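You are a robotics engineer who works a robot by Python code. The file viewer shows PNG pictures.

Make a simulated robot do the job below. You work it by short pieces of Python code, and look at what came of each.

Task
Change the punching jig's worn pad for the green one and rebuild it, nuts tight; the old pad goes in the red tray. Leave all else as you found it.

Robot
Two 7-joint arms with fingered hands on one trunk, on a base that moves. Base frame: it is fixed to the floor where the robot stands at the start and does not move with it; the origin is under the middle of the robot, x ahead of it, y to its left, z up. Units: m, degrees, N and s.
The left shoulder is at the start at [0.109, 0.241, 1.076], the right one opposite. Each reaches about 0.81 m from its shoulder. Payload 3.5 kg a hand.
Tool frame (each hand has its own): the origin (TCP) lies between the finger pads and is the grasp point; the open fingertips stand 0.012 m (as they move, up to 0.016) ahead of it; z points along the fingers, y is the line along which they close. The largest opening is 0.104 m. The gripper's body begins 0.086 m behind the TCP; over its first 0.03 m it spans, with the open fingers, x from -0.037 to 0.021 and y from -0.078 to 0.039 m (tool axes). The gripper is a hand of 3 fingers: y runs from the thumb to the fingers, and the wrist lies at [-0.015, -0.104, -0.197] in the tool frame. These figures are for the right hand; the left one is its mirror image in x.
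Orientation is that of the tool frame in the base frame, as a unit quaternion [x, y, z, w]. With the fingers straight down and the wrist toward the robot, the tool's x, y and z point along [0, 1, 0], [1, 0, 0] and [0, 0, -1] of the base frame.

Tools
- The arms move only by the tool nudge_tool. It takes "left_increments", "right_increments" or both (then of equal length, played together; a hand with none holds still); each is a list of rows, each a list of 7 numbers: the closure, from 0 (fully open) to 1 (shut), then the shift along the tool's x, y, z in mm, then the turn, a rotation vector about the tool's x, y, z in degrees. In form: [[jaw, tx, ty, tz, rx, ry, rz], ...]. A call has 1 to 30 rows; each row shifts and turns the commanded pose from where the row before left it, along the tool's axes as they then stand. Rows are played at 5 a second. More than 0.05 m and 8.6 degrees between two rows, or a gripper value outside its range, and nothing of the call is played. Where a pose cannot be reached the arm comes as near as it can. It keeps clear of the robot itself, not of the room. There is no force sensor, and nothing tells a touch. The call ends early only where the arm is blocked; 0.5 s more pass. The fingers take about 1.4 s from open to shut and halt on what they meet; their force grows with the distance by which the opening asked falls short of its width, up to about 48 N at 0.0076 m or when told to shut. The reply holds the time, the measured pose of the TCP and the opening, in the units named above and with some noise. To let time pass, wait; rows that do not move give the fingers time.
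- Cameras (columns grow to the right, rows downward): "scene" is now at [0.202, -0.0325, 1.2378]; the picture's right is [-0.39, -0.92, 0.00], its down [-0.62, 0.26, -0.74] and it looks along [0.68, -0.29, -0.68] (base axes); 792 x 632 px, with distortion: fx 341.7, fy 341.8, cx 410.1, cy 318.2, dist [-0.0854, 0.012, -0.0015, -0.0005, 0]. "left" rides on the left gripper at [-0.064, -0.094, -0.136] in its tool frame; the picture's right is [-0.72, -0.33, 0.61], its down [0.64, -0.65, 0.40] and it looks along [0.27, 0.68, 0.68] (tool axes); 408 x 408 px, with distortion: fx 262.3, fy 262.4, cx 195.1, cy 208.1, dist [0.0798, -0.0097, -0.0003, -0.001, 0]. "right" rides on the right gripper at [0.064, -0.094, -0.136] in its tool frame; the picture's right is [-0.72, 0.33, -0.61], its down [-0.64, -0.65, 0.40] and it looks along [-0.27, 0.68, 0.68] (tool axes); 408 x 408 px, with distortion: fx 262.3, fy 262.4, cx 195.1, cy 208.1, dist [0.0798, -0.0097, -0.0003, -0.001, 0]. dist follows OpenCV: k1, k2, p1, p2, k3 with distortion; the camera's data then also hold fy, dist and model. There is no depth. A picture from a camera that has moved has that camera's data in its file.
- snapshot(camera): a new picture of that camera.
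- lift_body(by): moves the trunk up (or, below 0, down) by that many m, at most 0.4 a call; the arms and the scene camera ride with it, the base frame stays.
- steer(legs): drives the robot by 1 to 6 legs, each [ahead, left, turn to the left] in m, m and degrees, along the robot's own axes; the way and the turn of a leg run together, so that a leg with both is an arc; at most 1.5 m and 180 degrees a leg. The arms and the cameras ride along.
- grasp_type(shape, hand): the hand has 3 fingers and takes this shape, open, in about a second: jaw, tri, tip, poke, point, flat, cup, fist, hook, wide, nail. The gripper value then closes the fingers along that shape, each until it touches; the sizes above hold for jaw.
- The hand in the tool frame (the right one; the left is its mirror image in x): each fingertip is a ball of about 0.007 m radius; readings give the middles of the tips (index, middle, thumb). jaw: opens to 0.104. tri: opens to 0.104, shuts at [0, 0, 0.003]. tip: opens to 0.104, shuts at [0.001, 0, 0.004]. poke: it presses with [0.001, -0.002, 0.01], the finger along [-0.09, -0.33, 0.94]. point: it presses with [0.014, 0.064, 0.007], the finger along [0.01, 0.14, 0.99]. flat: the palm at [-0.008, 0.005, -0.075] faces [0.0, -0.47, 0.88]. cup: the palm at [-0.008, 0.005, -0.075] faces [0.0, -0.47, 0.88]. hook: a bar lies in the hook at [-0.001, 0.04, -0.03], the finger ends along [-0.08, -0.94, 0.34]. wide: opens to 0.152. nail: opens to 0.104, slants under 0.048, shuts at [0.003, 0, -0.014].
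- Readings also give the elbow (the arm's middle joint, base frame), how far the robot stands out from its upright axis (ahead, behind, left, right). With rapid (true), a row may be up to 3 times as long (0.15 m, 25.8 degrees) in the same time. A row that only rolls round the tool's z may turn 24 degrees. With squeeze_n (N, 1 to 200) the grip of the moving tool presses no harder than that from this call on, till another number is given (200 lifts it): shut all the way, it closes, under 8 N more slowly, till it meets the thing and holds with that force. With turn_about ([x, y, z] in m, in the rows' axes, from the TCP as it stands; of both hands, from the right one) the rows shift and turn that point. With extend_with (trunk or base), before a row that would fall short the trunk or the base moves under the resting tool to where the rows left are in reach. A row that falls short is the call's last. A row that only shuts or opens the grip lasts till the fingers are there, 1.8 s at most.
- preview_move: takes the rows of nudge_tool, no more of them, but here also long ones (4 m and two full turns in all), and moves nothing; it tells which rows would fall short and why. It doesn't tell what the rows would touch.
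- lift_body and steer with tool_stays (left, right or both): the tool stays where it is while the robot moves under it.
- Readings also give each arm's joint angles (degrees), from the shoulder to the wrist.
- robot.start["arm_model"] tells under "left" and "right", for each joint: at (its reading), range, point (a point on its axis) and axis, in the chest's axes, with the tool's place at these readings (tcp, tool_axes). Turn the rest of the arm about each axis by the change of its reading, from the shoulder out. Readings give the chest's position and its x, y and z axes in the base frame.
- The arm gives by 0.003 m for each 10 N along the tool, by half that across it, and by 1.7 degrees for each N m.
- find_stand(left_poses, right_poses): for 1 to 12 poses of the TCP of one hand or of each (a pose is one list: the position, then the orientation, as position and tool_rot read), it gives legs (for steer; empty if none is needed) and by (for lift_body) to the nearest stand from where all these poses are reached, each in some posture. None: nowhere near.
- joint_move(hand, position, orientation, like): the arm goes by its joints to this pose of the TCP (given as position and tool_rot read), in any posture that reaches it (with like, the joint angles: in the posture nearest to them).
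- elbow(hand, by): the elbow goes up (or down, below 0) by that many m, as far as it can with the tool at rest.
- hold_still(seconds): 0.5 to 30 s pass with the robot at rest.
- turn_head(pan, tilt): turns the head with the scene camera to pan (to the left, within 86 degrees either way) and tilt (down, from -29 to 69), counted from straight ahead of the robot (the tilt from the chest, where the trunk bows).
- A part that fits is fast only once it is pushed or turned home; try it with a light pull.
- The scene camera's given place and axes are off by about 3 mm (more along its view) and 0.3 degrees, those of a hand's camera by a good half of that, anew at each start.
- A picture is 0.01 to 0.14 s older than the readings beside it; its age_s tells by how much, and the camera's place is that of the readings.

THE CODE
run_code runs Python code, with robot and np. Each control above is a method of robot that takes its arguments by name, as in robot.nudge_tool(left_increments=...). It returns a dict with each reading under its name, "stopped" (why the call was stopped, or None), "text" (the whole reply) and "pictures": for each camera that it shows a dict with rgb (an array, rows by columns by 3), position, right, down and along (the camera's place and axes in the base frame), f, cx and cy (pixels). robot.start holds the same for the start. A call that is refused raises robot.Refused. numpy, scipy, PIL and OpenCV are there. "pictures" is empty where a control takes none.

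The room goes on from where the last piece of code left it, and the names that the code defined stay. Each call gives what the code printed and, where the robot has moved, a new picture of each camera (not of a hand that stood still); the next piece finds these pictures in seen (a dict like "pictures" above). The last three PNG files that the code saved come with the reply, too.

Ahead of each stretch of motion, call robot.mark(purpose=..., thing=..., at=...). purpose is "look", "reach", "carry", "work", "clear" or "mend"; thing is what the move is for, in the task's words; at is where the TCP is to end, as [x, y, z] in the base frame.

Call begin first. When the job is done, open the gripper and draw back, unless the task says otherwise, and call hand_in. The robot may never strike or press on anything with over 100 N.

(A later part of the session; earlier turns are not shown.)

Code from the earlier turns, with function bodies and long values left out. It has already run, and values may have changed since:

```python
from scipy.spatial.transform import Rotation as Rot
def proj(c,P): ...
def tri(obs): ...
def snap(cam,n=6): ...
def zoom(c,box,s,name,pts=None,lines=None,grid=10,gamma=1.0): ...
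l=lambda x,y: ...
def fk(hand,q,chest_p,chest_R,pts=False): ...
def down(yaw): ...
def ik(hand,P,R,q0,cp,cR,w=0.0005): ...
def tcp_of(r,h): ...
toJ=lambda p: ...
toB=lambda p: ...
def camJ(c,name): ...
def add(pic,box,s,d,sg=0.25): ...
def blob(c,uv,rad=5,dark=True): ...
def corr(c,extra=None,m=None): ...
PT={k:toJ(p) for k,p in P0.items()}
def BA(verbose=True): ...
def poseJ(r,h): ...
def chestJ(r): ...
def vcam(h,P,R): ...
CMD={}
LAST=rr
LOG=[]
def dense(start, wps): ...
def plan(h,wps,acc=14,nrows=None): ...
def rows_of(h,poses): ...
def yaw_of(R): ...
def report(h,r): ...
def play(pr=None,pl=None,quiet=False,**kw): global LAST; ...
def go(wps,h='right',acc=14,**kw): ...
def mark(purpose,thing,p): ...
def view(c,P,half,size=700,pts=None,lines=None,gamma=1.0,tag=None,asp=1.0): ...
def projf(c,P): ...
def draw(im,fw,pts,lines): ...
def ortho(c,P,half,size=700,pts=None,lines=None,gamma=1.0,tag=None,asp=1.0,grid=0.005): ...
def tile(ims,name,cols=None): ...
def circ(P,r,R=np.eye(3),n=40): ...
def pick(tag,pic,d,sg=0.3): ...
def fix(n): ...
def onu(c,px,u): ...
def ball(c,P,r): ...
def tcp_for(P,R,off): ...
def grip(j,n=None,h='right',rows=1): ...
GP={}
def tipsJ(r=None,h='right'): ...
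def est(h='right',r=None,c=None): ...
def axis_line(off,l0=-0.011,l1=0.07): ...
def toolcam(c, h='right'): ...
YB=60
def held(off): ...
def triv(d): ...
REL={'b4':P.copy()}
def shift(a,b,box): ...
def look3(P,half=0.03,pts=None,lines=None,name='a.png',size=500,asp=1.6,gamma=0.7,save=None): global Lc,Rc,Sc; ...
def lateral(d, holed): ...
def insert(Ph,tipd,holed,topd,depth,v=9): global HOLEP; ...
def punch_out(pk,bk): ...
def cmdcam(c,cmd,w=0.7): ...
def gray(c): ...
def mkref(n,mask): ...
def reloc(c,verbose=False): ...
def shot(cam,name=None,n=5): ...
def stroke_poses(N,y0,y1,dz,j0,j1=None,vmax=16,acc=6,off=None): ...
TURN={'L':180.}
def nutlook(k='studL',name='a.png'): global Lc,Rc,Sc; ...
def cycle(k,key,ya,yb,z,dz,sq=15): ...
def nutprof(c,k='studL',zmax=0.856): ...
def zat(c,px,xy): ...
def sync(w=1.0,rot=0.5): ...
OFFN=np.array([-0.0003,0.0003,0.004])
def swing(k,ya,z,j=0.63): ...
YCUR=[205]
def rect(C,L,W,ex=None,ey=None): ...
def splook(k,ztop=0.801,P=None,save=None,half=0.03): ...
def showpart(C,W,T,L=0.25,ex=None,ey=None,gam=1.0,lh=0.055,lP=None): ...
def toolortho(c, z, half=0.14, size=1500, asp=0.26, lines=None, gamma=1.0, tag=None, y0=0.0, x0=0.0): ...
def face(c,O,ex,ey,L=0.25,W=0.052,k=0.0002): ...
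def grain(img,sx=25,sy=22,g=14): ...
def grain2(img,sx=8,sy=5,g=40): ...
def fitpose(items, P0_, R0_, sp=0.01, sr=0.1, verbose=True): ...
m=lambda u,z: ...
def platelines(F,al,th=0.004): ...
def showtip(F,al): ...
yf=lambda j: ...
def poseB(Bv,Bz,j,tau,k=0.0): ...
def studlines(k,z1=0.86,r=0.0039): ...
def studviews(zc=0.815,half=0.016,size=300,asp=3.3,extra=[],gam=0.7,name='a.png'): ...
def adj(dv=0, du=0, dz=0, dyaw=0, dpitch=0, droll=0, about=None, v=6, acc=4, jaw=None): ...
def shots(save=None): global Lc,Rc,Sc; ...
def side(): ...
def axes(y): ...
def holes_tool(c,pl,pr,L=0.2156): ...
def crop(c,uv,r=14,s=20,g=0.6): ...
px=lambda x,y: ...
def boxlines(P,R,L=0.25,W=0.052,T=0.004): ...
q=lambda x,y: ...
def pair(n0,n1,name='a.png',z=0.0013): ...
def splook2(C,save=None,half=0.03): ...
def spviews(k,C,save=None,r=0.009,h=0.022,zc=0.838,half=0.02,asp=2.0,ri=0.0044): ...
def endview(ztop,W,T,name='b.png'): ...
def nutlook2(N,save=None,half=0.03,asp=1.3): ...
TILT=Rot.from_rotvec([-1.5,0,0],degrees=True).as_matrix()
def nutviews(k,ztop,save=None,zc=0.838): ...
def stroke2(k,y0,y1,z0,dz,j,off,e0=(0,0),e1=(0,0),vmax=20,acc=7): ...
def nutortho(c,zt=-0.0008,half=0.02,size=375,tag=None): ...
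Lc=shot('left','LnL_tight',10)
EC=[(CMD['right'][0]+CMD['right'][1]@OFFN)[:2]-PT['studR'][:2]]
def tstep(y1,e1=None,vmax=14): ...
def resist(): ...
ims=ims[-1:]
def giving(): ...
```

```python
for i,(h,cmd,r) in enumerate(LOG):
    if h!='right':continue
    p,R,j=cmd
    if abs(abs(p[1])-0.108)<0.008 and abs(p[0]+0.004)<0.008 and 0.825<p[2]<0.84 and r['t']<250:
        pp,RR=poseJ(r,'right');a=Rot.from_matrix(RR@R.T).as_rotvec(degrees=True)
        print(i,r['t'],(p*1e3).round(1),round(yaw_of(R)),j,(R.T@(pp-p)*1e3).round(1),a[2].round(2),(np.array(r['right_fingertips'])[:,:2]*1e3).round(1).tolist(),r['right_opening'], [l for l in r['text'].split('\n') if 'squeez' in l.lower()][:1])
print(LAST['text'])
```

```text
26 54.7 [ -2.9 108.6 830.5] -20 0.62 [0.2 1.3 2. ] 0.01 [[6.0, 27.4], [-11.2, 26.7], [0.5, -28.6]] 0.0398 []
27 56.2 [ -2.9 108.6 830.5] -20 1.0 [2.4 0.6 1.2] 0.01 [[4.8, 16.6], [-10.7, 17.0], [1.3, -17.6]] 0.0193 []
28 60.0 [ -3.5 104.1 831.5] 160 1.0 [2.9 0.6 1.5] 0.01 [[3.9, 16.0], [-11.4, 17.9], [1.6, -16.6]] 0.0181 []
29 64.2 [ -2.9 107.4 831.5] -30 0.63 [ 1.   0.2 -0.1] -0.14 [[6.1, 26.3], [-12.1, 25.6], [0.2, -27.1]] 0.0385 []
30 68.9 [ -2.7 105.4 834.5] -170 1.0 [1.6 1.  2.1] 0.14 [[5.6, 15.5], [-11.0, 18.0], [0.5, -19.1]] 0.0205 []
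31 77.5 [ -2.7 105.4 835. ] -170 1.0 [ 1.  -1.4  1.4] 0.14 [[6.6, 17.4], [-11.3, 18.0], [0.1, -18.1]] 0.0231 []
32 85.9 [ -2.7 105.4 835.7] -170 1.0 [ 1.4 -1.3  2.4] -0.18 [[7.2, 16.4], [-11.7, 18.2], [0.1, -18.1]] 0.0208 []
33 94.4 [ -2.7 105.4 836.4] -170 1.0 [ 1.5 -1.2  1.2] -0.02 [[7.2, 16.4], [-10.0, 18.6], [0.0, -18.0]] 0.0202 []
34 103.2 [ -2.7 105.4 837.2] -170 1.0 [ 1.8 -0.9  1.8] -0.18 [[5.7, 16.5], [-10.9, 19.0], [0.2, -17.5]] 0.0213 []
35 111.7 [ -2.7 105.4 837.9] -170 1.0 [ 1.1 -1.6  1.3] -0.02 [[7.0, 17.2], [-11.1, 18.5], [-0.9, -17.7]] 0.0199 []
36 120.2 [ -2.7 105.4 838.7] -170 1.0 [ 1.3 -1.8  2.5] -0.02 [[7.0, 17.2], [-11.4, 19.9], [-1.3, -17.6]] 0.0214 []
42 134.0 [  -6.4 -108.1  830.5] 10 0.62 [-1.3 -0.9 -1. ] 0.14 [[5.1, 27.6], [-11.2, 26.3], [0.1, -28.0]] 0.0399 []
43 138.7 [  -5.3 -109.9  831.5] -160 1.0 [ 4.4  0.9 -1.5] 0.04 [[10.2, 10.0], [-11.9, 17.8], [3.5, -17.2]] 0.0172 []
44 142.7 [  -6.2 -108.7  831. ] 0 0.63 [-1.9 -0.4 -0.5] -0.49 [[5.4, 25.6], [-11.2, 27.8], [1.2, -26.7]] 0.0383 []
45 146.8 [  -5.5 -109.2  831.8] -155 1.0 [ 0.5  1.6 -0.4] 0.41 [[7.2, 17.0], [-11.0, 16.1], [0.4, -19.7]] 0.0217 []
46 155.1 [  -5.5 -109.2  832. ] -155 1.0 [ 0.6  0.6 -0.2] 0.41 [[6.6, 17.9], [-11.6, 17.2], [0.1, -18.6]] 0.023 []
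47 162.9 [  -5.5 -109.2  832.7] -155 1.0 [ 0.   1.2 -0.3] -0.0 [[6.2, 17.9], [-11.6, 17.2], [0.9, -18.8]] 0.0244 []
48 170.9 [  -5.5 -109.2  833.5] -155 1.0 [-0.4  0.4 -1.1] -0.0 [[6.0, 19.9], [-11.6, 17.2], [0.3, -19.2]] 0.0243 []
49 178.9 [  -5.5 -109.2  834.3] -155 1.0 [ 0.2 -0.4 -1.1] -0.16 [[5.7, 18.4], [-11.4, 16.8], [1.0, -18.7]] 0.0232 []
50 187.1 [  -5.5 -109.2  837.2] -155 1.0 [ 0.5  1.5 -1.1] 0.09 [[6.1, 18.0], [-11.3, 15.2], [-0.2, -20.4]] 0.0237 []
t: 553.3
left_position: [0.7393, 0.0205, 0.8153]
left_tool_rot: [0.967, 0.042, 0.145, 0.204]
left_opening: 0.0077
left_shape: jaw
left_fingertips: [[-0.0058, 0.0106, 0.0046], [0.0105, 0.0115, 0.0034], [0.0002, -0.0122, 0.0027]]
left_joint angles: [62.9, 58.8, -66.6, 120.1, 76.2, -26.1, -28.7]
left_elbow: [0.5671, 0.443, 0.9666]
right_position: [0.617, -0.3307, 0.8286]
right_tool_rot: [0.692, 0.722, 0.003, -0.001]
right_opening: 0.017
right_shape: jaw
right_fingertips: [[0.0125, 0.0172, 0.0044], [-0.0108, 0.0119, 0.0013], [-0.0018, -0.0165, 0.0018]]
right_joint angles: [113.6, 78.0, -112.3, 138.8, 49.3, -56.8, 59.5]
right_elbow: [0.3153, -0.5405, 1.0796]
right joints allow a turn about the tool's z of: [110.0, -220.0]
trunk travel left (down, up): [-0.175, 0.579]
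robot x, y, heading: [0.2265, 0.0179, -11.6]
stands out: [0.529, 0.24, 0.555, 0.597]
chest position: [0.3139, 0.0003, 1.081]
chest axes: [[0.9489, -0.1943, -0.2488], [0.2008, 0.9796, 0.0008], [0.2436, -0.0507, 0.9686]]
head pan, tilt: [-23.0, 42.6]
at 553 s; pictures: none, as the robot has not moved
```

```python
z=(CMD['right'][0]+CMD['right'][1]@OFFN)[2]
R70=down(70);e1=(R70@np.array([0.0008,0,0]))[:2]+np.array([0.0006,0.0008])
pp=[(CMD['right'][0],CMD['right'][1],0.63)]+stroke2('studR',14,70,z,0.0002,0.63,OFFN,EC[0],e1,vmax=20,acc=8)
play(pp);YCUR[0]=70;EC[0]=e1
ims=[nutortho(shot('right',None,10),tag='70 open',size=600)];tile(ims,'b.png')
nutviews('studR',0.8305);print(nutprof(Lc,'studR'))
```

```text
right t 555.9 cmd [  -6.4 -108.1  830.3] yaw 70.0 err [-2.2 -1.2  0.6] [ 0.23 -0.02  0.5 ] open 0.0379 q [116.5, 75.9, -113.2, 118.6, 109.9, -47.0, -39.0] stopped None
read [-2.2 -1.2  0.6] fk [-1.5 -2.   0.3] cam [-3.5 -3.4  1.1] [0.16 0.02 0.34]
[[0.0059, 0.0278, 0.0038], [-0.0108, 0.0261, 0.0034], [0.0001, -0.0269, 0.0027]]
(np.float64(815.9), np.float64(822.8))
at 556 s; pictures: scene, right, b.png, a.png
```

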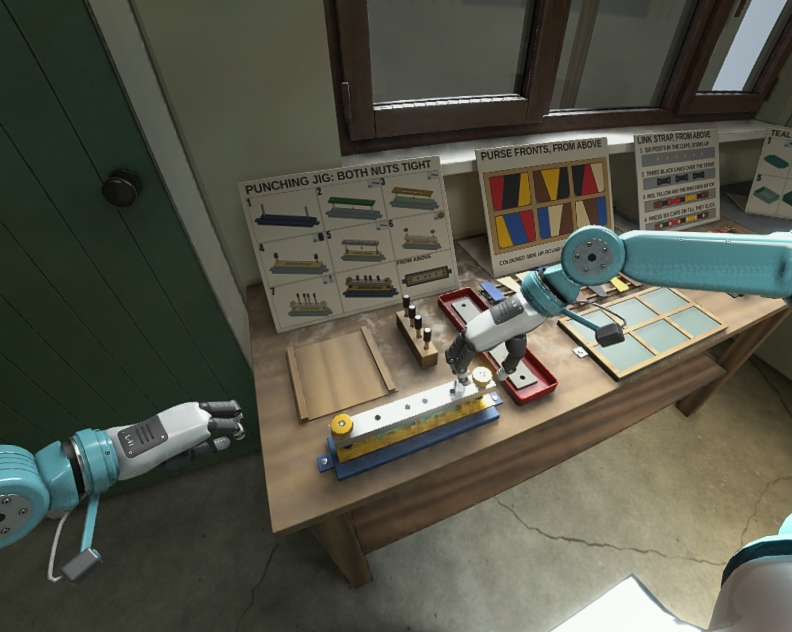

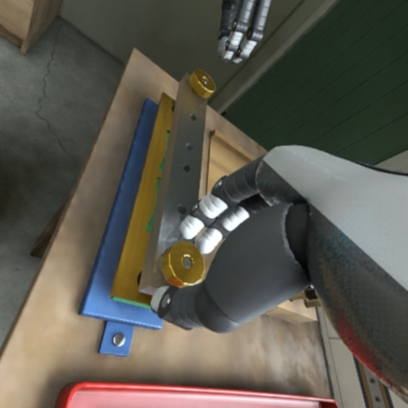

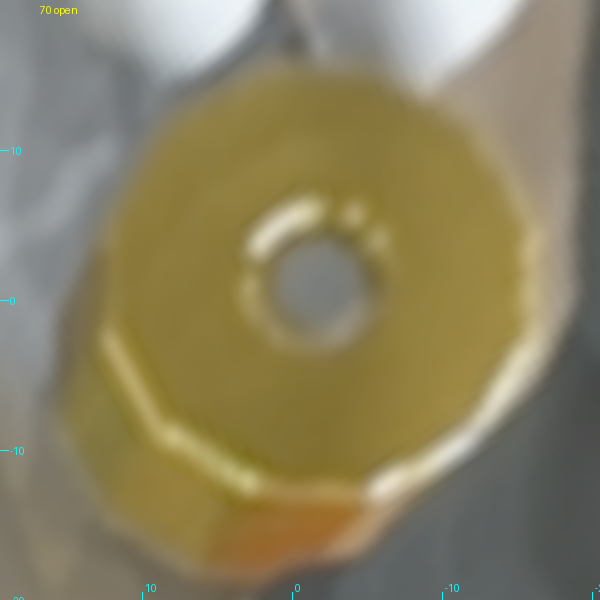

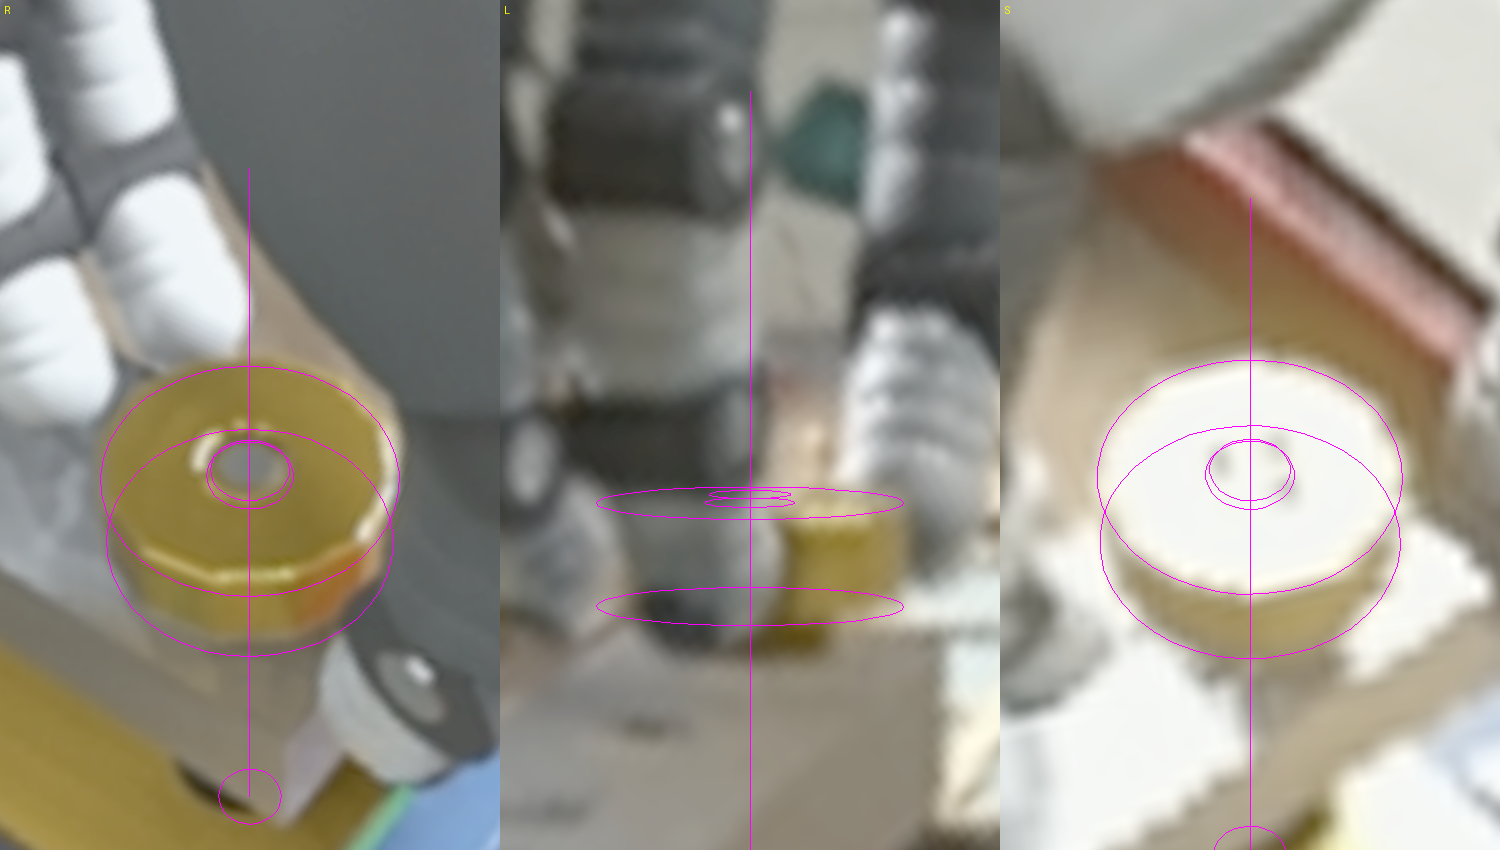

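```python
r=grip(1.0,30)
ims=[nutortho(shot('right',None,8),tag='70')]
for y in (57,45,33):
    tstep(y,EC[0]*1e3+[0.05,0.1])
    if giving(): break
tile(ims,'a.png')
```

```text
right t 557.0 cmd [  -6.4 -108.1  830.3] yaw 70.0 err [-2.4 -1.2  0.1] [ 0.23 -0.02  0.5 ] open 0.0227 q [116.5, 75.9, -113.2, 118.6, 109.8, -47.0, -38.9] stopped None
tips [[0.006, 0.0187, 0.004], [-0.0117, 0.0179, 0.0041], [-0.0002, -0.0179, 0.0027]]
right t 558.2 cmd [  -6.4 -108.   830.3] yaw 57.0 err [-4.8  1.6 -0.4] [0.13 0.09 0.44] open 0.0193 q [117.1, 78.7, -114.2, 124.9, 95.6, -42.9, -16.5] stopped None
  turned -1570 [[7.7, 14.0, 3.4], [-10.7, 19.2, 4.3], [0.9, -15.2, 2.2]] errtool [ 4.9 -1.3  0.4]
right t 559.3 cmd [  -6.4 -107.8  830.3] yaw 45.0 err [-6.2  2.5 -0.6] [0.54 0.2  0.91] open 0.0189 q [116.8, 80.1, -114.1, 129.8, 81.1, -42.4, 5.5] stopped None
  turned -1582 [[8.0, 13.100000000000001, 3.5], [-10.9, 19.3, 3.4], [-2.2, -16.0, 1.8]] errtool [ 6.2 -2.5  0.6]
right t 560.4 cmd [  -6.3 -107.6  830.2] yaw 33.0 err [-3.5  8.7  1.8] [1.02 0.07 1.28] open 0.013 q [115.4, 79.6, -112.9, 134.2, 66.3, -45.3, 29.0] stopped None
  turned -1594 [[3.2, 9.9, 1.4], [-11.0, 15.7, 3.8], [8.200000000000001, 5.2, -5.5]] errtool [ 9.2  2.1 -1.6]
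at 560 s; pictures: scene, right, a.png
```

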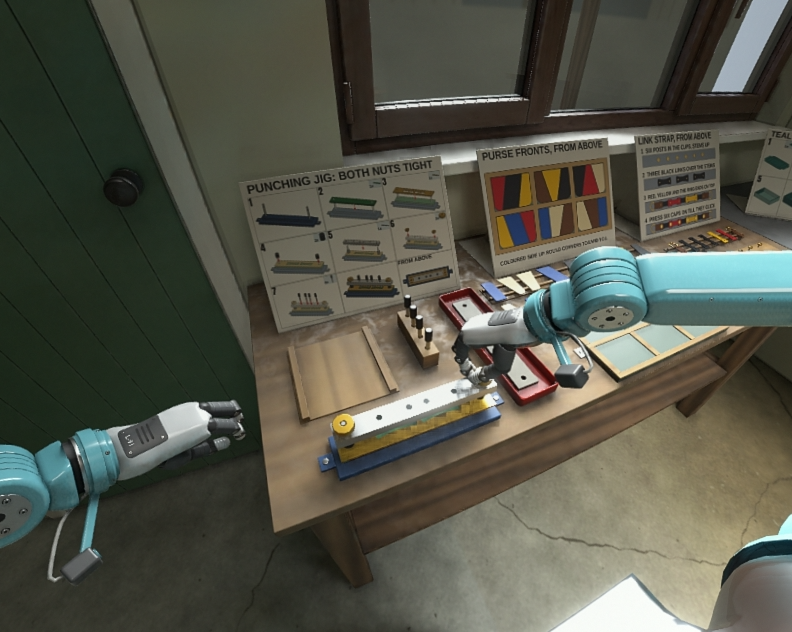

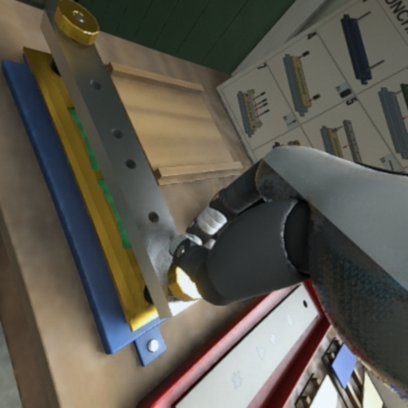

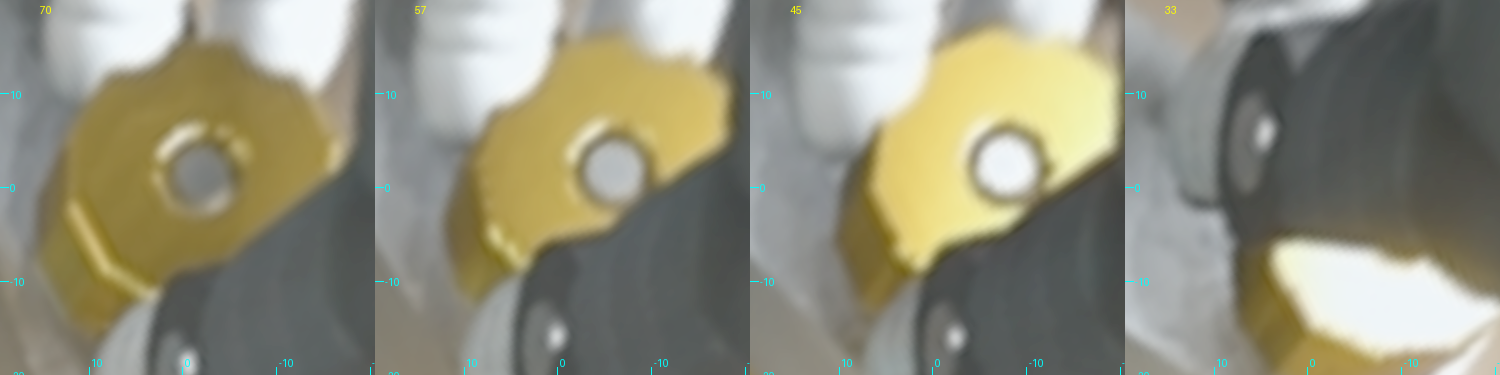

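```python
P,R,j=CMD['right'];p,_=poseJ(LAST,'right')
mark('clear','right nut',P+[0,0,0.02])
P1=P+0.8*(p-P)+[0,0,0.003];P2=P+0.8*(p-P)+[0,0,0.008];P3=P+0.3*(p-P)+[0,0,0.014]
play([(P1,R,0.8),(P2,R,0.66),(P3,R,0.58),(P+[0,0,0.018],R,0.58)])
c=shot('right','afterR',10)
tile([ortho(c,(PT['studR'][0],PT['studR'][1],0.8305),0.02,600,asp=1.0,gamma=0.7),ortho(shot('scene',None,10),(PT['studR'][0],PT['studR'][1],0.8305),0.02,600,asp=1.0)],'b.png')
nutviews('studR',0.8305);print(nutprof(Lc,'studR'))
```

```text
right t 561.7 cmd [  -6.3 -107.6  848.2] yaw 33.0 err [-2.5 -2.1 -0.5] [0.04 0.11 0.36] open 0.0422 q [117.4, 81.0, -110.7, 134.5, 70.0, -48.6, 26.9] stopped None
read [-2.5 -2.1 -0.5] fk [-2.  -0.9  1.1] cam [-1.5 -2.4 -0.7] [0.23 0.08 0.2 ]
[[0.0065, 0.0289, 0.0032], [-0.0106, 0.0293, 0.0037], [-0.0023, -0.0307, 0.0026]]
(np.float64(817.4), np.float64(830.6))
at 562 s; pictures: scene, right, b.png, a.png
```

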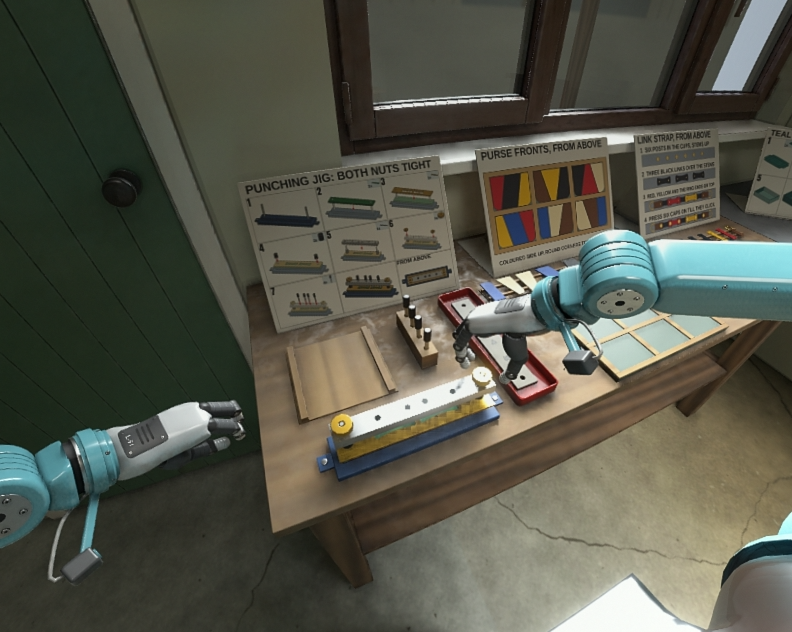

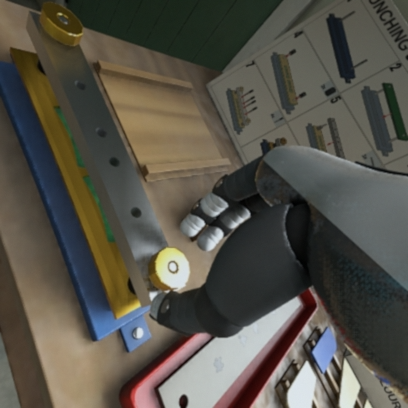

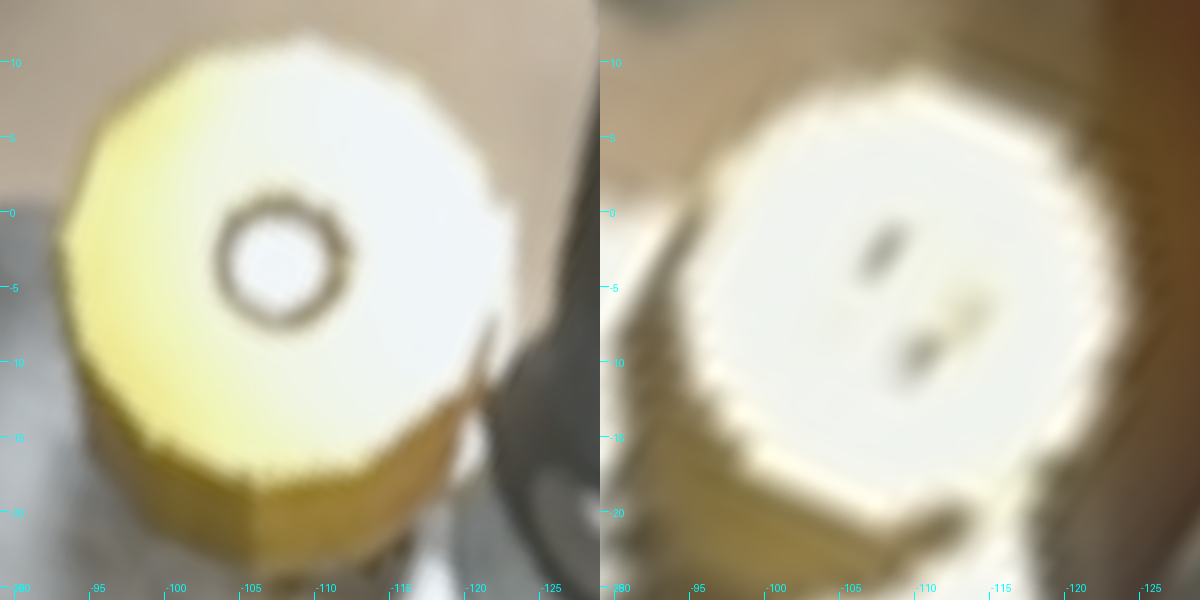

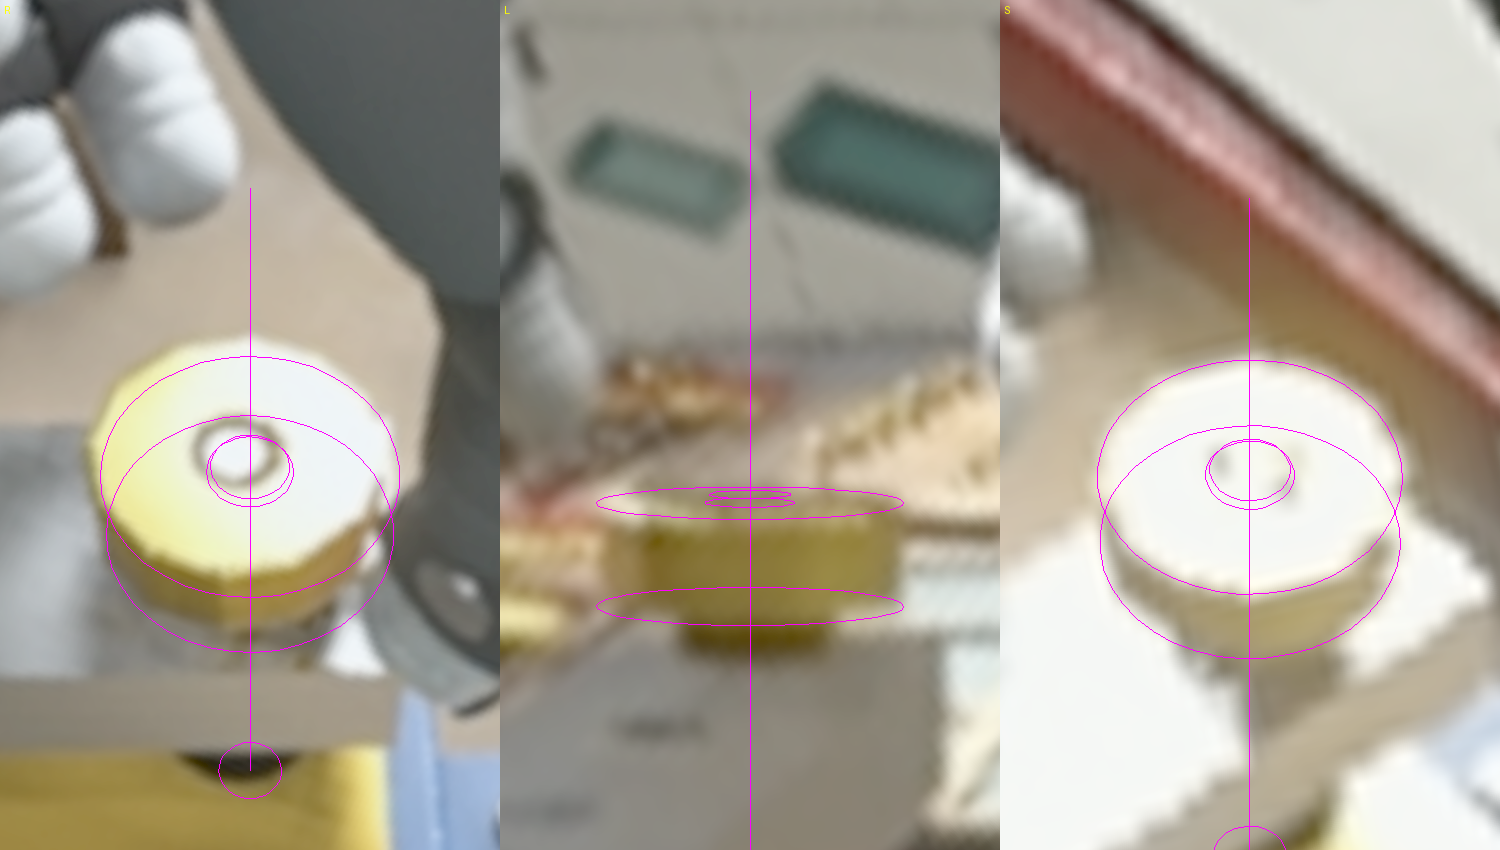

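```python
print({k:(np.array(v[0]).round(4) if isinstance(v,(list,tuple)) else np.array(v).round(4)) for k,v in REL.items()})
print({k:(np.array(v[0]).round(4) if isinstance(v,(list,tuple)) else np.array(v).round(4)) for k,v in GP.items()})
print({k:np.array(v).round(4) for k,v in PT.items()})
for i,(h,cmd,r) in enumerate(LOG[:27]):
    p,R,j=cmd;pp,RR=poseJ(r,h)
    print(i,h,r['t'],(p*1e3).round(1),round(yaw_of(R)),j,((pp-p)*1e3).round(1),(np.array(r[h+'_fingertips'])*1e3).round(1).tolist())
```

```text
{'b4': array([ 0.2152, -0.0778,  0.8161]), 'b3': array([ 0.1843, -0.0774,  0.8164]), 'b2': array([ 0.1505, -0.0759,  0.8167]), 'b1': array([ 0.1196, -0.0773,  0.8168]), 'nutL': array([0.054 , 0.1187, 0.7585]), 'nutR': array([ 0.0597, -0.1103,  0.7562]), 'bar': array([0.21  , 0.0823, 0.7677]), 'spL': array([-0.0205,  0.1848,  0.758 ]), 'spR': array([ 0.1345, -0.1332,  0.757 ])}
{'p4': array([-0.0066, -0.0571,  0.8425]), 'p3': array([-0.0048, -0.014 ,  0.8425]), 'p2': array([-0.0042,  0.0137,  0.8425]), 'p1': array([-0.0042,  0.0579,  0.8425]), 'bar': array([-0.0047, -0.    ,  0.8137]), 'spL': array([-0.0033,  0.1086,  0.7955]), 'spR': array([-0.0067, -0.1075,  0.7955]), 'plate': array([-0.0054,  0.0003,  0.7795]), 'old': array([-0.0045,  0.0006,  0.7735]), 'green': array([0.1099, 0.0763, 0.761 ]), 'plate2': array([0.2072, 0.082 , 0.7732])}
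{'studL': array([-0.0031,  0.1064,  0.8316]), 'studR': array([-0.0059, -0.109 ,  0.8313]), 'p1': array([-0.0038,  0.0567,  0.8498]), 'p2': array([-0.0038,  0.0119,  0.8493]), 'p3': array([-0.0046, -0.015 ,  0.8495]), 'p4': array([-0.0049, -0.0597,  0.8496]), 'gL': array([0.112 , 0.1833, 0.7625]), 'gR': array([ 0.1074, -0.0324,  0.7624]), 'b1': array([ 0.1213, -0.0779,  0.7765]), 'b2': array([ 0.1531, -0.0781,  0.7765]), 'b3': array([ 0.1851, -0.0785,  0.7765]), 'b4': array([ 0.2171, -0.0789,  0.7765]), 'scrL': array([-0.0015,  0.1449,  0.7462]), 'scrR': array([-0.0057, -0.148 ,  0.7467]), 'gc_nl': array([0.0901, 0.2004, 0.7617]), 'gc_fl': array([0.1337, 0.1995, 0.7619]), 'gc_fr': array([ 0.1284, -0.0499,  0.7635]), 'gc_nr': array([ 0.0854, -0.0493,  0.7622]), 'y_nl': array([-0.0289,  0.1238,  0.7774]), 'y_nr': array([-0.0328, -0.1248,  0.7784]), 'bar_nl': array([-0.0187,  0.1231,  0.8166]), 'bar_nr': array([-0.022 , -0.1251,  0.8161]), 'base_nl': array([-0.0389,  0.1323,  0.7542]), 'base_nr': array([-0.0409, -0.1332,  0.7528]), 'blk_nl': array([ 0.1038, -0.0617,  0.776 ]), 'blk_nr': array([ 0.1027, -0.093 ,  0.7767]), 'blk_fl': array([ 0.2348, -0.0634,  0.776 ]), 'blk_fr': array([ 0.2349, -0.095 ,  0.7762]), 'railL_f': array([0.2464, 0.1547, 0.7545]), 'railR_f': array([0.2424, 0.0061, 0.7558]), 'railL_n': array([0.0822, 0.1572, 0.7498]), 'tab_c': array([-0.0694,  0.2327,  0.7361]), 'tray_nl': array([-0.0334, -0.1702,  0.7629]), 'tray_nr': array([-0.035 , -0.2498,  0.7647]), 'tray_fl': array([ 0.2618, -0.174 ,  0.7632]), 'h4': array([-0.0049, -0.0597,  0.8165]), 'pl_tl': array([0.0376, 0.1449, 0.7919]), 'pl_tr': array([ 0.034 , -0.0997,  0.7922]), 'pl_hl': array([0.0347, 0.1298, 0.7666]), 'pl_hr': array([ 0.0328, -0.0849,  0.7668]), 'pl_nutL': array([0.0627, 0.1187, 0.7555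])}
0 right 5.6 [ -4. -57. 885.] 0 0.7 [ 0.6 -0.1  0.3] [[5.9, 22.7, 4.1], [-11.1, 23.2, 3.9], [-0.5, -23.2, 3.2]]
1 left 5.6 [ 45. 255. 815.] -77 0.92 [-0.9 -0.9  1.4] [[-5.8, 10.6, 4.6], [10.5, 11.5, 3.4], [0.2, -12.2, 2.7]]
2 right 6.7 [ -6.6 -57.1 842.5] 0 0.78 [ 1.   1.5 -0.1] [[6.0, 18.1, 4.4], [-11.4, 18.8, 3.8], [0.1, -17.8, 2.8]]
3 right 7.8 [ -6.6 -57.1 842.5] 0 1.0 [ 0.8  1.5 -0.2] [[6.0, 7.1, 4.0], [-11.0, 9.9, 4.2], [0.6, -12.0, 3.0]]
4 right 9.5 [ -6.6 -57.1 904.5] 0 1.0 [0.6 1.  0.7] [[6.4, 6.0, 3.4], [-11.0, 9.9, 4.2], [0.8, -10.8, 2.6]]
5 right 12.4 [217.7 -77.2 858.5] 60 1.0 [ 0.8 -0.9  0.5] [[5.7, 5.8, 3.4], [-12.3, 10.1, 4.1], [-0.1, -10.4, 1.8]]
6 right 13.9 [217.4 -75.4 822.1] 60 1.0 [ 1.6 -0.3  0.8] [[5.7, 5.8, 3.4], [-10.6, 9.7, 4.7], [-0.1, -9.6, 2.8]]
7 right 15.0 [215.2 -77.8 816.1] 60 1.0 [ 0.7  0.6 -0.6] [[5.7, 5.8, 3.4], [-10.6, 9.7, 4.7], [0.8, -10.8, 3.2]]
8 right 16.2 [215.2 -77.8 816.1] 60 0.82 [ 1.2  0.6 -0.2] [[6.2, 16.1, 3.0], [-11.5, 16.2, 2.5], [-0.1, -17.3, 2.7]]
9 right 19.2 [ -4.6 -13.  872.5] 0 0.78 [ 0.1 -0.9  0.5] [[5.9, 18.1, 3.4], [-11.1, 17.6, 2.7], [-0.5, -19.1, 3.5]]
10 right 20.3 [ -4.8 -13.3 842.5] 0 0.78 [ 0.2 -1.5 -0.2] [[5.9, 18.1, 3.4], [-11.1, 17.6, 2.7], [-0.5, -19.1, 3.5]]
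11 right 21.6 [ -4.8 -13.3 842.5] 0 1.0 [ 0.1 -1.4  0. ] [[5.5, 10.2, 3.5], [-10.9, 9.7, 3.5], [-0.5, -13.3, 2.9]]
12 right 25.3 [184.1 -76.3 852.6] 60 1.0 [ 0.9 -0.4  0.2] [[5.5, 9.3, 3.8], [-10.7, 8.9, 3.5], [-0.1, -11.0, 1.1]]
13 right 26.8 [184.3 -77.4 816.4] 60 1.0 [0.9 0.  0.2] [[5.5, 7.4, 3.9], [-11.5, 8.6, 4.0], [0.5, -10.8, 3.0]]
14 right 27.9 [184.3 -77.4 816.4] 60 0.82 [ 0.8 -0.1  0.6] [[6.2, 15.5, 4.4], [-10.8, 16.7, 4.0], [-0.1, -16.9, 2.8]]
15 right 31.3 [ -4.2  13.7 842.5] 0 0.78 [-0.1  0.5  0.6] [[6.1, 17.5, 4.7], [-10.3, 17.3, 4.7], [0.3, -19.3, 2.9]]
16 right 32.4 [ -4.2  13.7 842.5] 0 1.0 [ 0.2 -1.   0. ] [[5.8, 6.2, 3.6], [-11.6, 8.6, 3.4], [0.1, -11.8, 3.5]]
17 right 36.2 [153.6 -76.2 852.7] 60 1.0 [ 1.3 -0.8 -0.7] [[5.8, 6.2, 3.6], [-11.6, 8.6, 3.4], [0.1, -11.6, 1.6]]
18 right 37.8 [150.5 -75.9 816.7] 60 1.0 [1.1 0.1 0.3] [[5.8, 6.2, 3.6], [-11.6, 8.6, 3.4], [0.1, -11.6, 1.6]]
19 right 38.9 [150.5 -75.9 816.7] 60 0.82 [ 1.2 -0.   0.8] [[5.5, 15.5, 4.0], [-10.8, 15.7, 4.1], [-0.8, -17.1, 2.6]]
20 right 42.3 [ -4.2  57.9 842.5] 0 0.78 [-0.7  0.4 -0.1] [[6.1, 19.1, 4.2], [-10.9, 17.6, 3.8], [-0.1, -18.7, 2.7]]
21 right 43.5 [ -4.2  57.9 842.5] 0 1.0 [-0.8  0.3 -0.1] [[6.6, 8.7, 4.3], [-10.9, 8.4, 4.2], [-0.5, -11.0, 2.4]]
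22 right 47.4 [121.7 -76.  852.7] 60 1.0 [ 1.3 -0.5 -0.5] [[7.7, 9.4, 3.8], [-11.3, 7.8, 3.7], [-0.5, -11.0, 2.4]]
23 right 48.9 [119.6 -77.3 816.8] 60 1.0 [0.  0.6 0.2] [[7.7, 9.4, 3.8], [-11.3, 7.8, 3.7], [-0.5, -11.0, 2.4]]
24 right 50.1 [119.6 -77.3 816.8] 60 0.82 [-0.1  0.5  0.5] [[6.8, 17.9, 3.8], [-11.2, 17.2, 4.4], [-0.1, -17.0, 3.0]]
25 right 53.8 [ -3.  108.7 850.5] -20 0.58 [ 0.6  0.4 -0.6] [[5.4, 28.2, 4.2], [-11.9, 27.8, 4.4], [0.3, -28.9, 3.0]]
26 right 54.7 [ -2.9 108.6 830.5] -20 0.62 [ 1.3 -0.3 -2. ] [[6.0, 27.4, 3.9], [-11.2, 26.7, 3.8], [0.5, -28.6, 3.0]]
at 562 s; pictures: none, as the robot has not moved
```

```python
Sc=shot('scene','preP_s',12);Rc=shot('right','preP_r',12);Lc=shot('left','preP_l',12)
L=[circ(np.r_[PT[k][:2],0.816],0.00415) for k in('p1','p2','p3','p4')]
a=ortho(Sc,(-0.0045,0,0.816),0.085,1500,asp=0.25,lines=L);b=ortho(Rc,(-0.0045,0,0.816),0.085,1500,asp=0.25,lines=L,gamma=0.6)
from PIL import Image
im=Image.new('RGB',(1500,a.size[1]*2));im.paste(a,(0,0));im.paste(b,(0,a.size[1]));im.save('b.png')
tile([view(c,np.array([0.168,-0.078,0.805]),0.065,500,asp=1.2,tag=t,gamma=0.7,pts=[np.r_[PT[k][:2],0.821] for k in('b1','b2','b3','b4')]) for c,t in((Rc,'R'),(Lc,'L'),(Sc,'S'))],'a.png')
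```

```text
at 562 s; pictures: b.png, a.png
```

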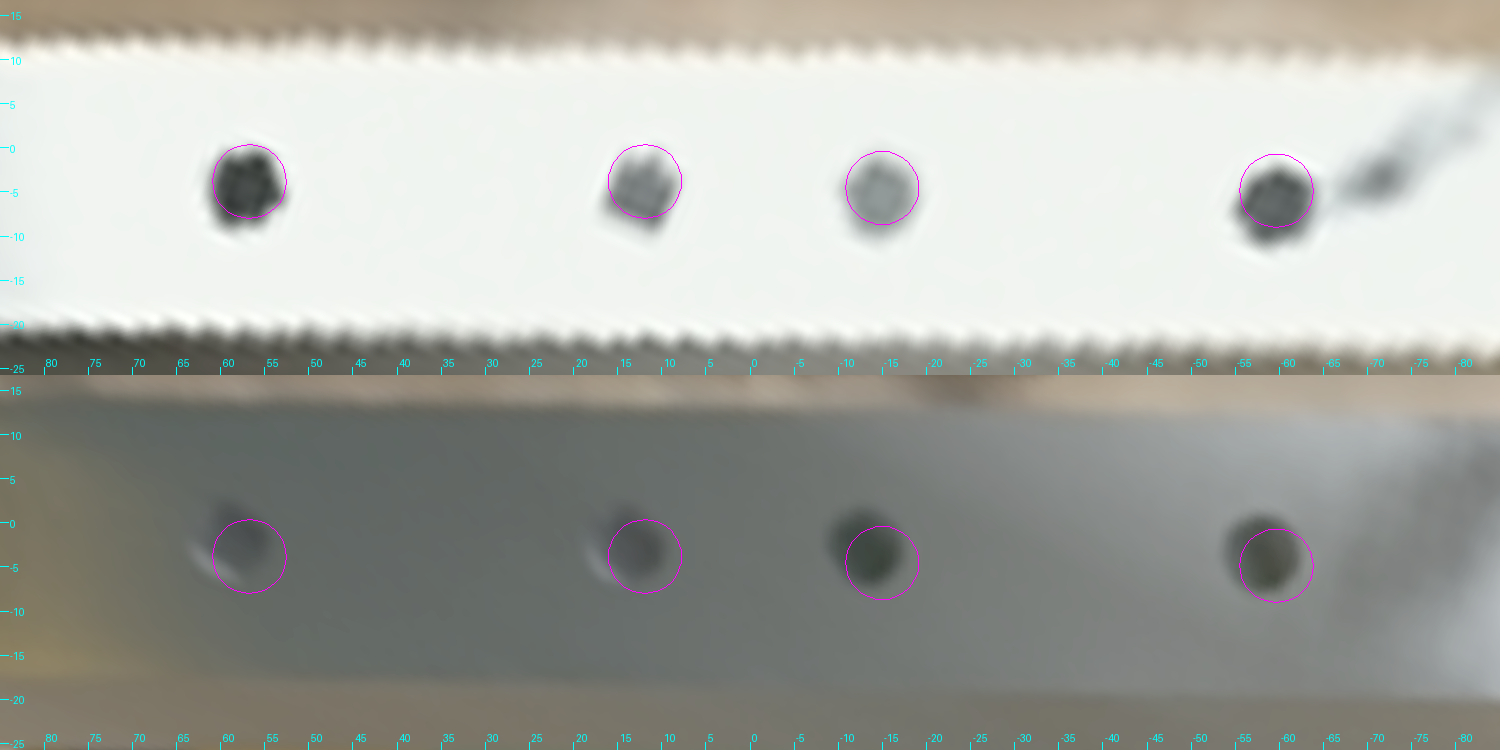

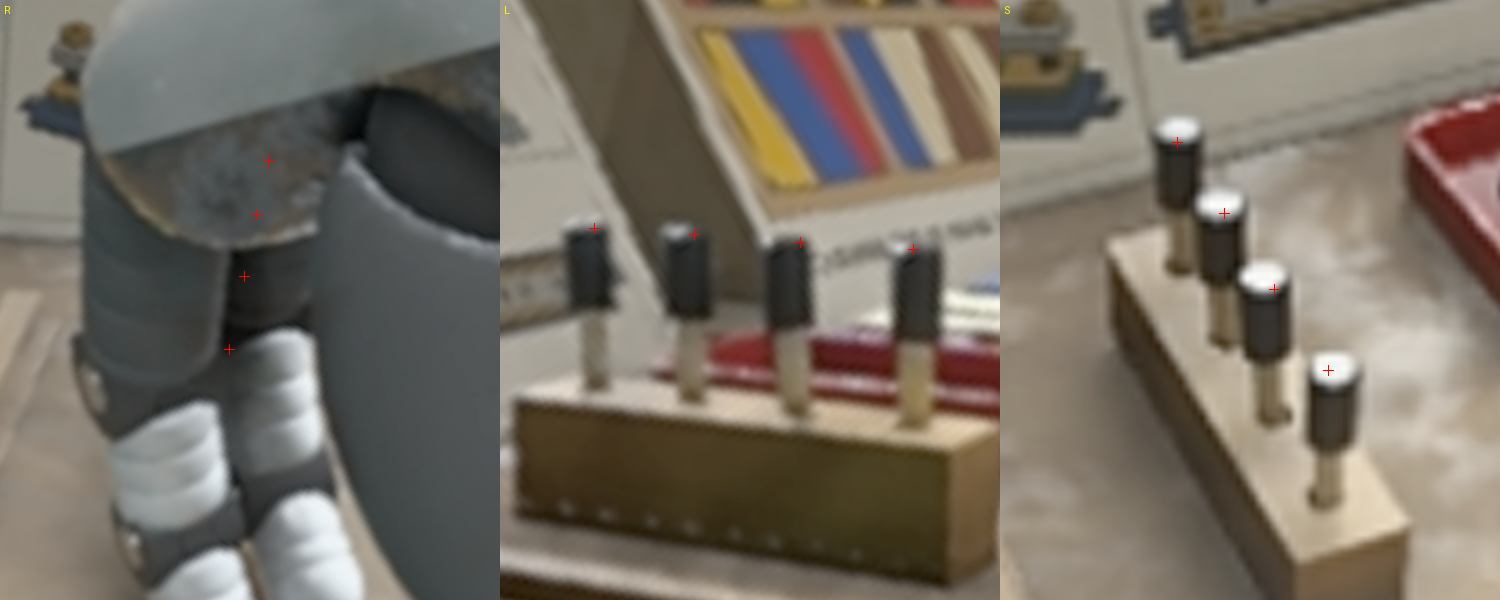

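```python
HD={}
for k,l,s in(('b4',(85,226),(178,131)),('b3',(183,231),(220,202)),('b2',(287,241),(265,275)),('b1',(416,248),(333,368))):
    HD[k],e=triv({'L':l,'S':s});print(k,(HD[k]*1e3).round(1),e,((HD[k]-PT[k])*1e3).round(1))
print(YB,TILT.round(3))
for i in (2,7,21,23): print(i,(LOG[i][1][1]).round(3).tolist())
```

```text
b4 [221.7 -80.9 821.1] [[0.0, -0.0], [-0.0, -0.0]] [ 4.5 -2.  44.6]
b3 [189.  -78.9 821.8] [[-0.02, 0.01], [0.01, 0.02]] [ 3.8 -0.5 45.3]
b2 [157.7 -77.9 821.5] [[-0.34, 0.15], [0.23, 0.31]] [ 4.5  0.2 45. ]
b1 [121.2 -78.9 821.4] [[-0.02, 0.01], [0.01, 0.01]] [-0.1 -1.1 44.8]
60 [[ 1.    -0.     0.   ]
 [ 0.     1.     0.026]
 [-0.    -0.026  1.   ]]
2 [[0.0, 1.0, 0.0], [1.0, 0.0, 0.0], [0.0, 0.0, -1.0]]
7 [[-0.866, 0.5, 0.0], [0.5, 0.866, 0.0], [0.0, 0.0, -1.0]]
21 [[0.0, 1.0, 0.0], [1.0, -0.0, 0.0], [0.0, 0.0, -1.0]]
23 [[-0.866, 0.5, 0.0], [0.5, 0.866, 0.0], [0.0, 0.0, -1.0]]
at 562 s; pictures: none, as the robot has not moved
```

```python
OFFP=np.array([-0.0022,0.0003,0.0])
RB=down(60)@TILT;RJ=down(0)@TILT
def gpose(b): return np.r_[HD[b][:2],0.8144]-RB@OFFP-np.array([0.0005,0,0])
G=gpose('b1');print(G)
mark('reach','punch',G)
go([dict(p=G+[-0.004,0,0.036],R=RB,jaw=0.78,v=40,r=0.02),dict(p=G+[0,0,0.014],v=20,r=0.005),dict(p=G,v=12)],acc=10)
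def headlook(b):
    look3(HD[b]-[0,0,0.012],0.025,lines=[circ(HD[b],0.0065),circ(HD[b]-[0,0,0.022],0.0065)],asp=1.3)
    tile([toolortho(Rc,-0.007,half=0.025,size=500,asp=1.0,gamma=0.6,tag='T')],'b.png')
headlook('b1')
```

```text
[ 0.1186 -0.0781  0.8144]
right t 564.0 cmd [118.6 -78.1 814.4] yaw 60.0 err [ -221.6   197.  -1626.1] [-113.04 -138.92   -2.22] open 0.0219 q [106.9, 55.5, -106.3, 93.3, 111.4, -41.4, -33.8] stopped None
[[0.0059, 0.0179, 0.0034], [-0.0106, 0.0181, 0.0041], [0.0002, -0.0187, 0.0032]]
at 564 s; pictures: scene, right, a.png, b.png
```

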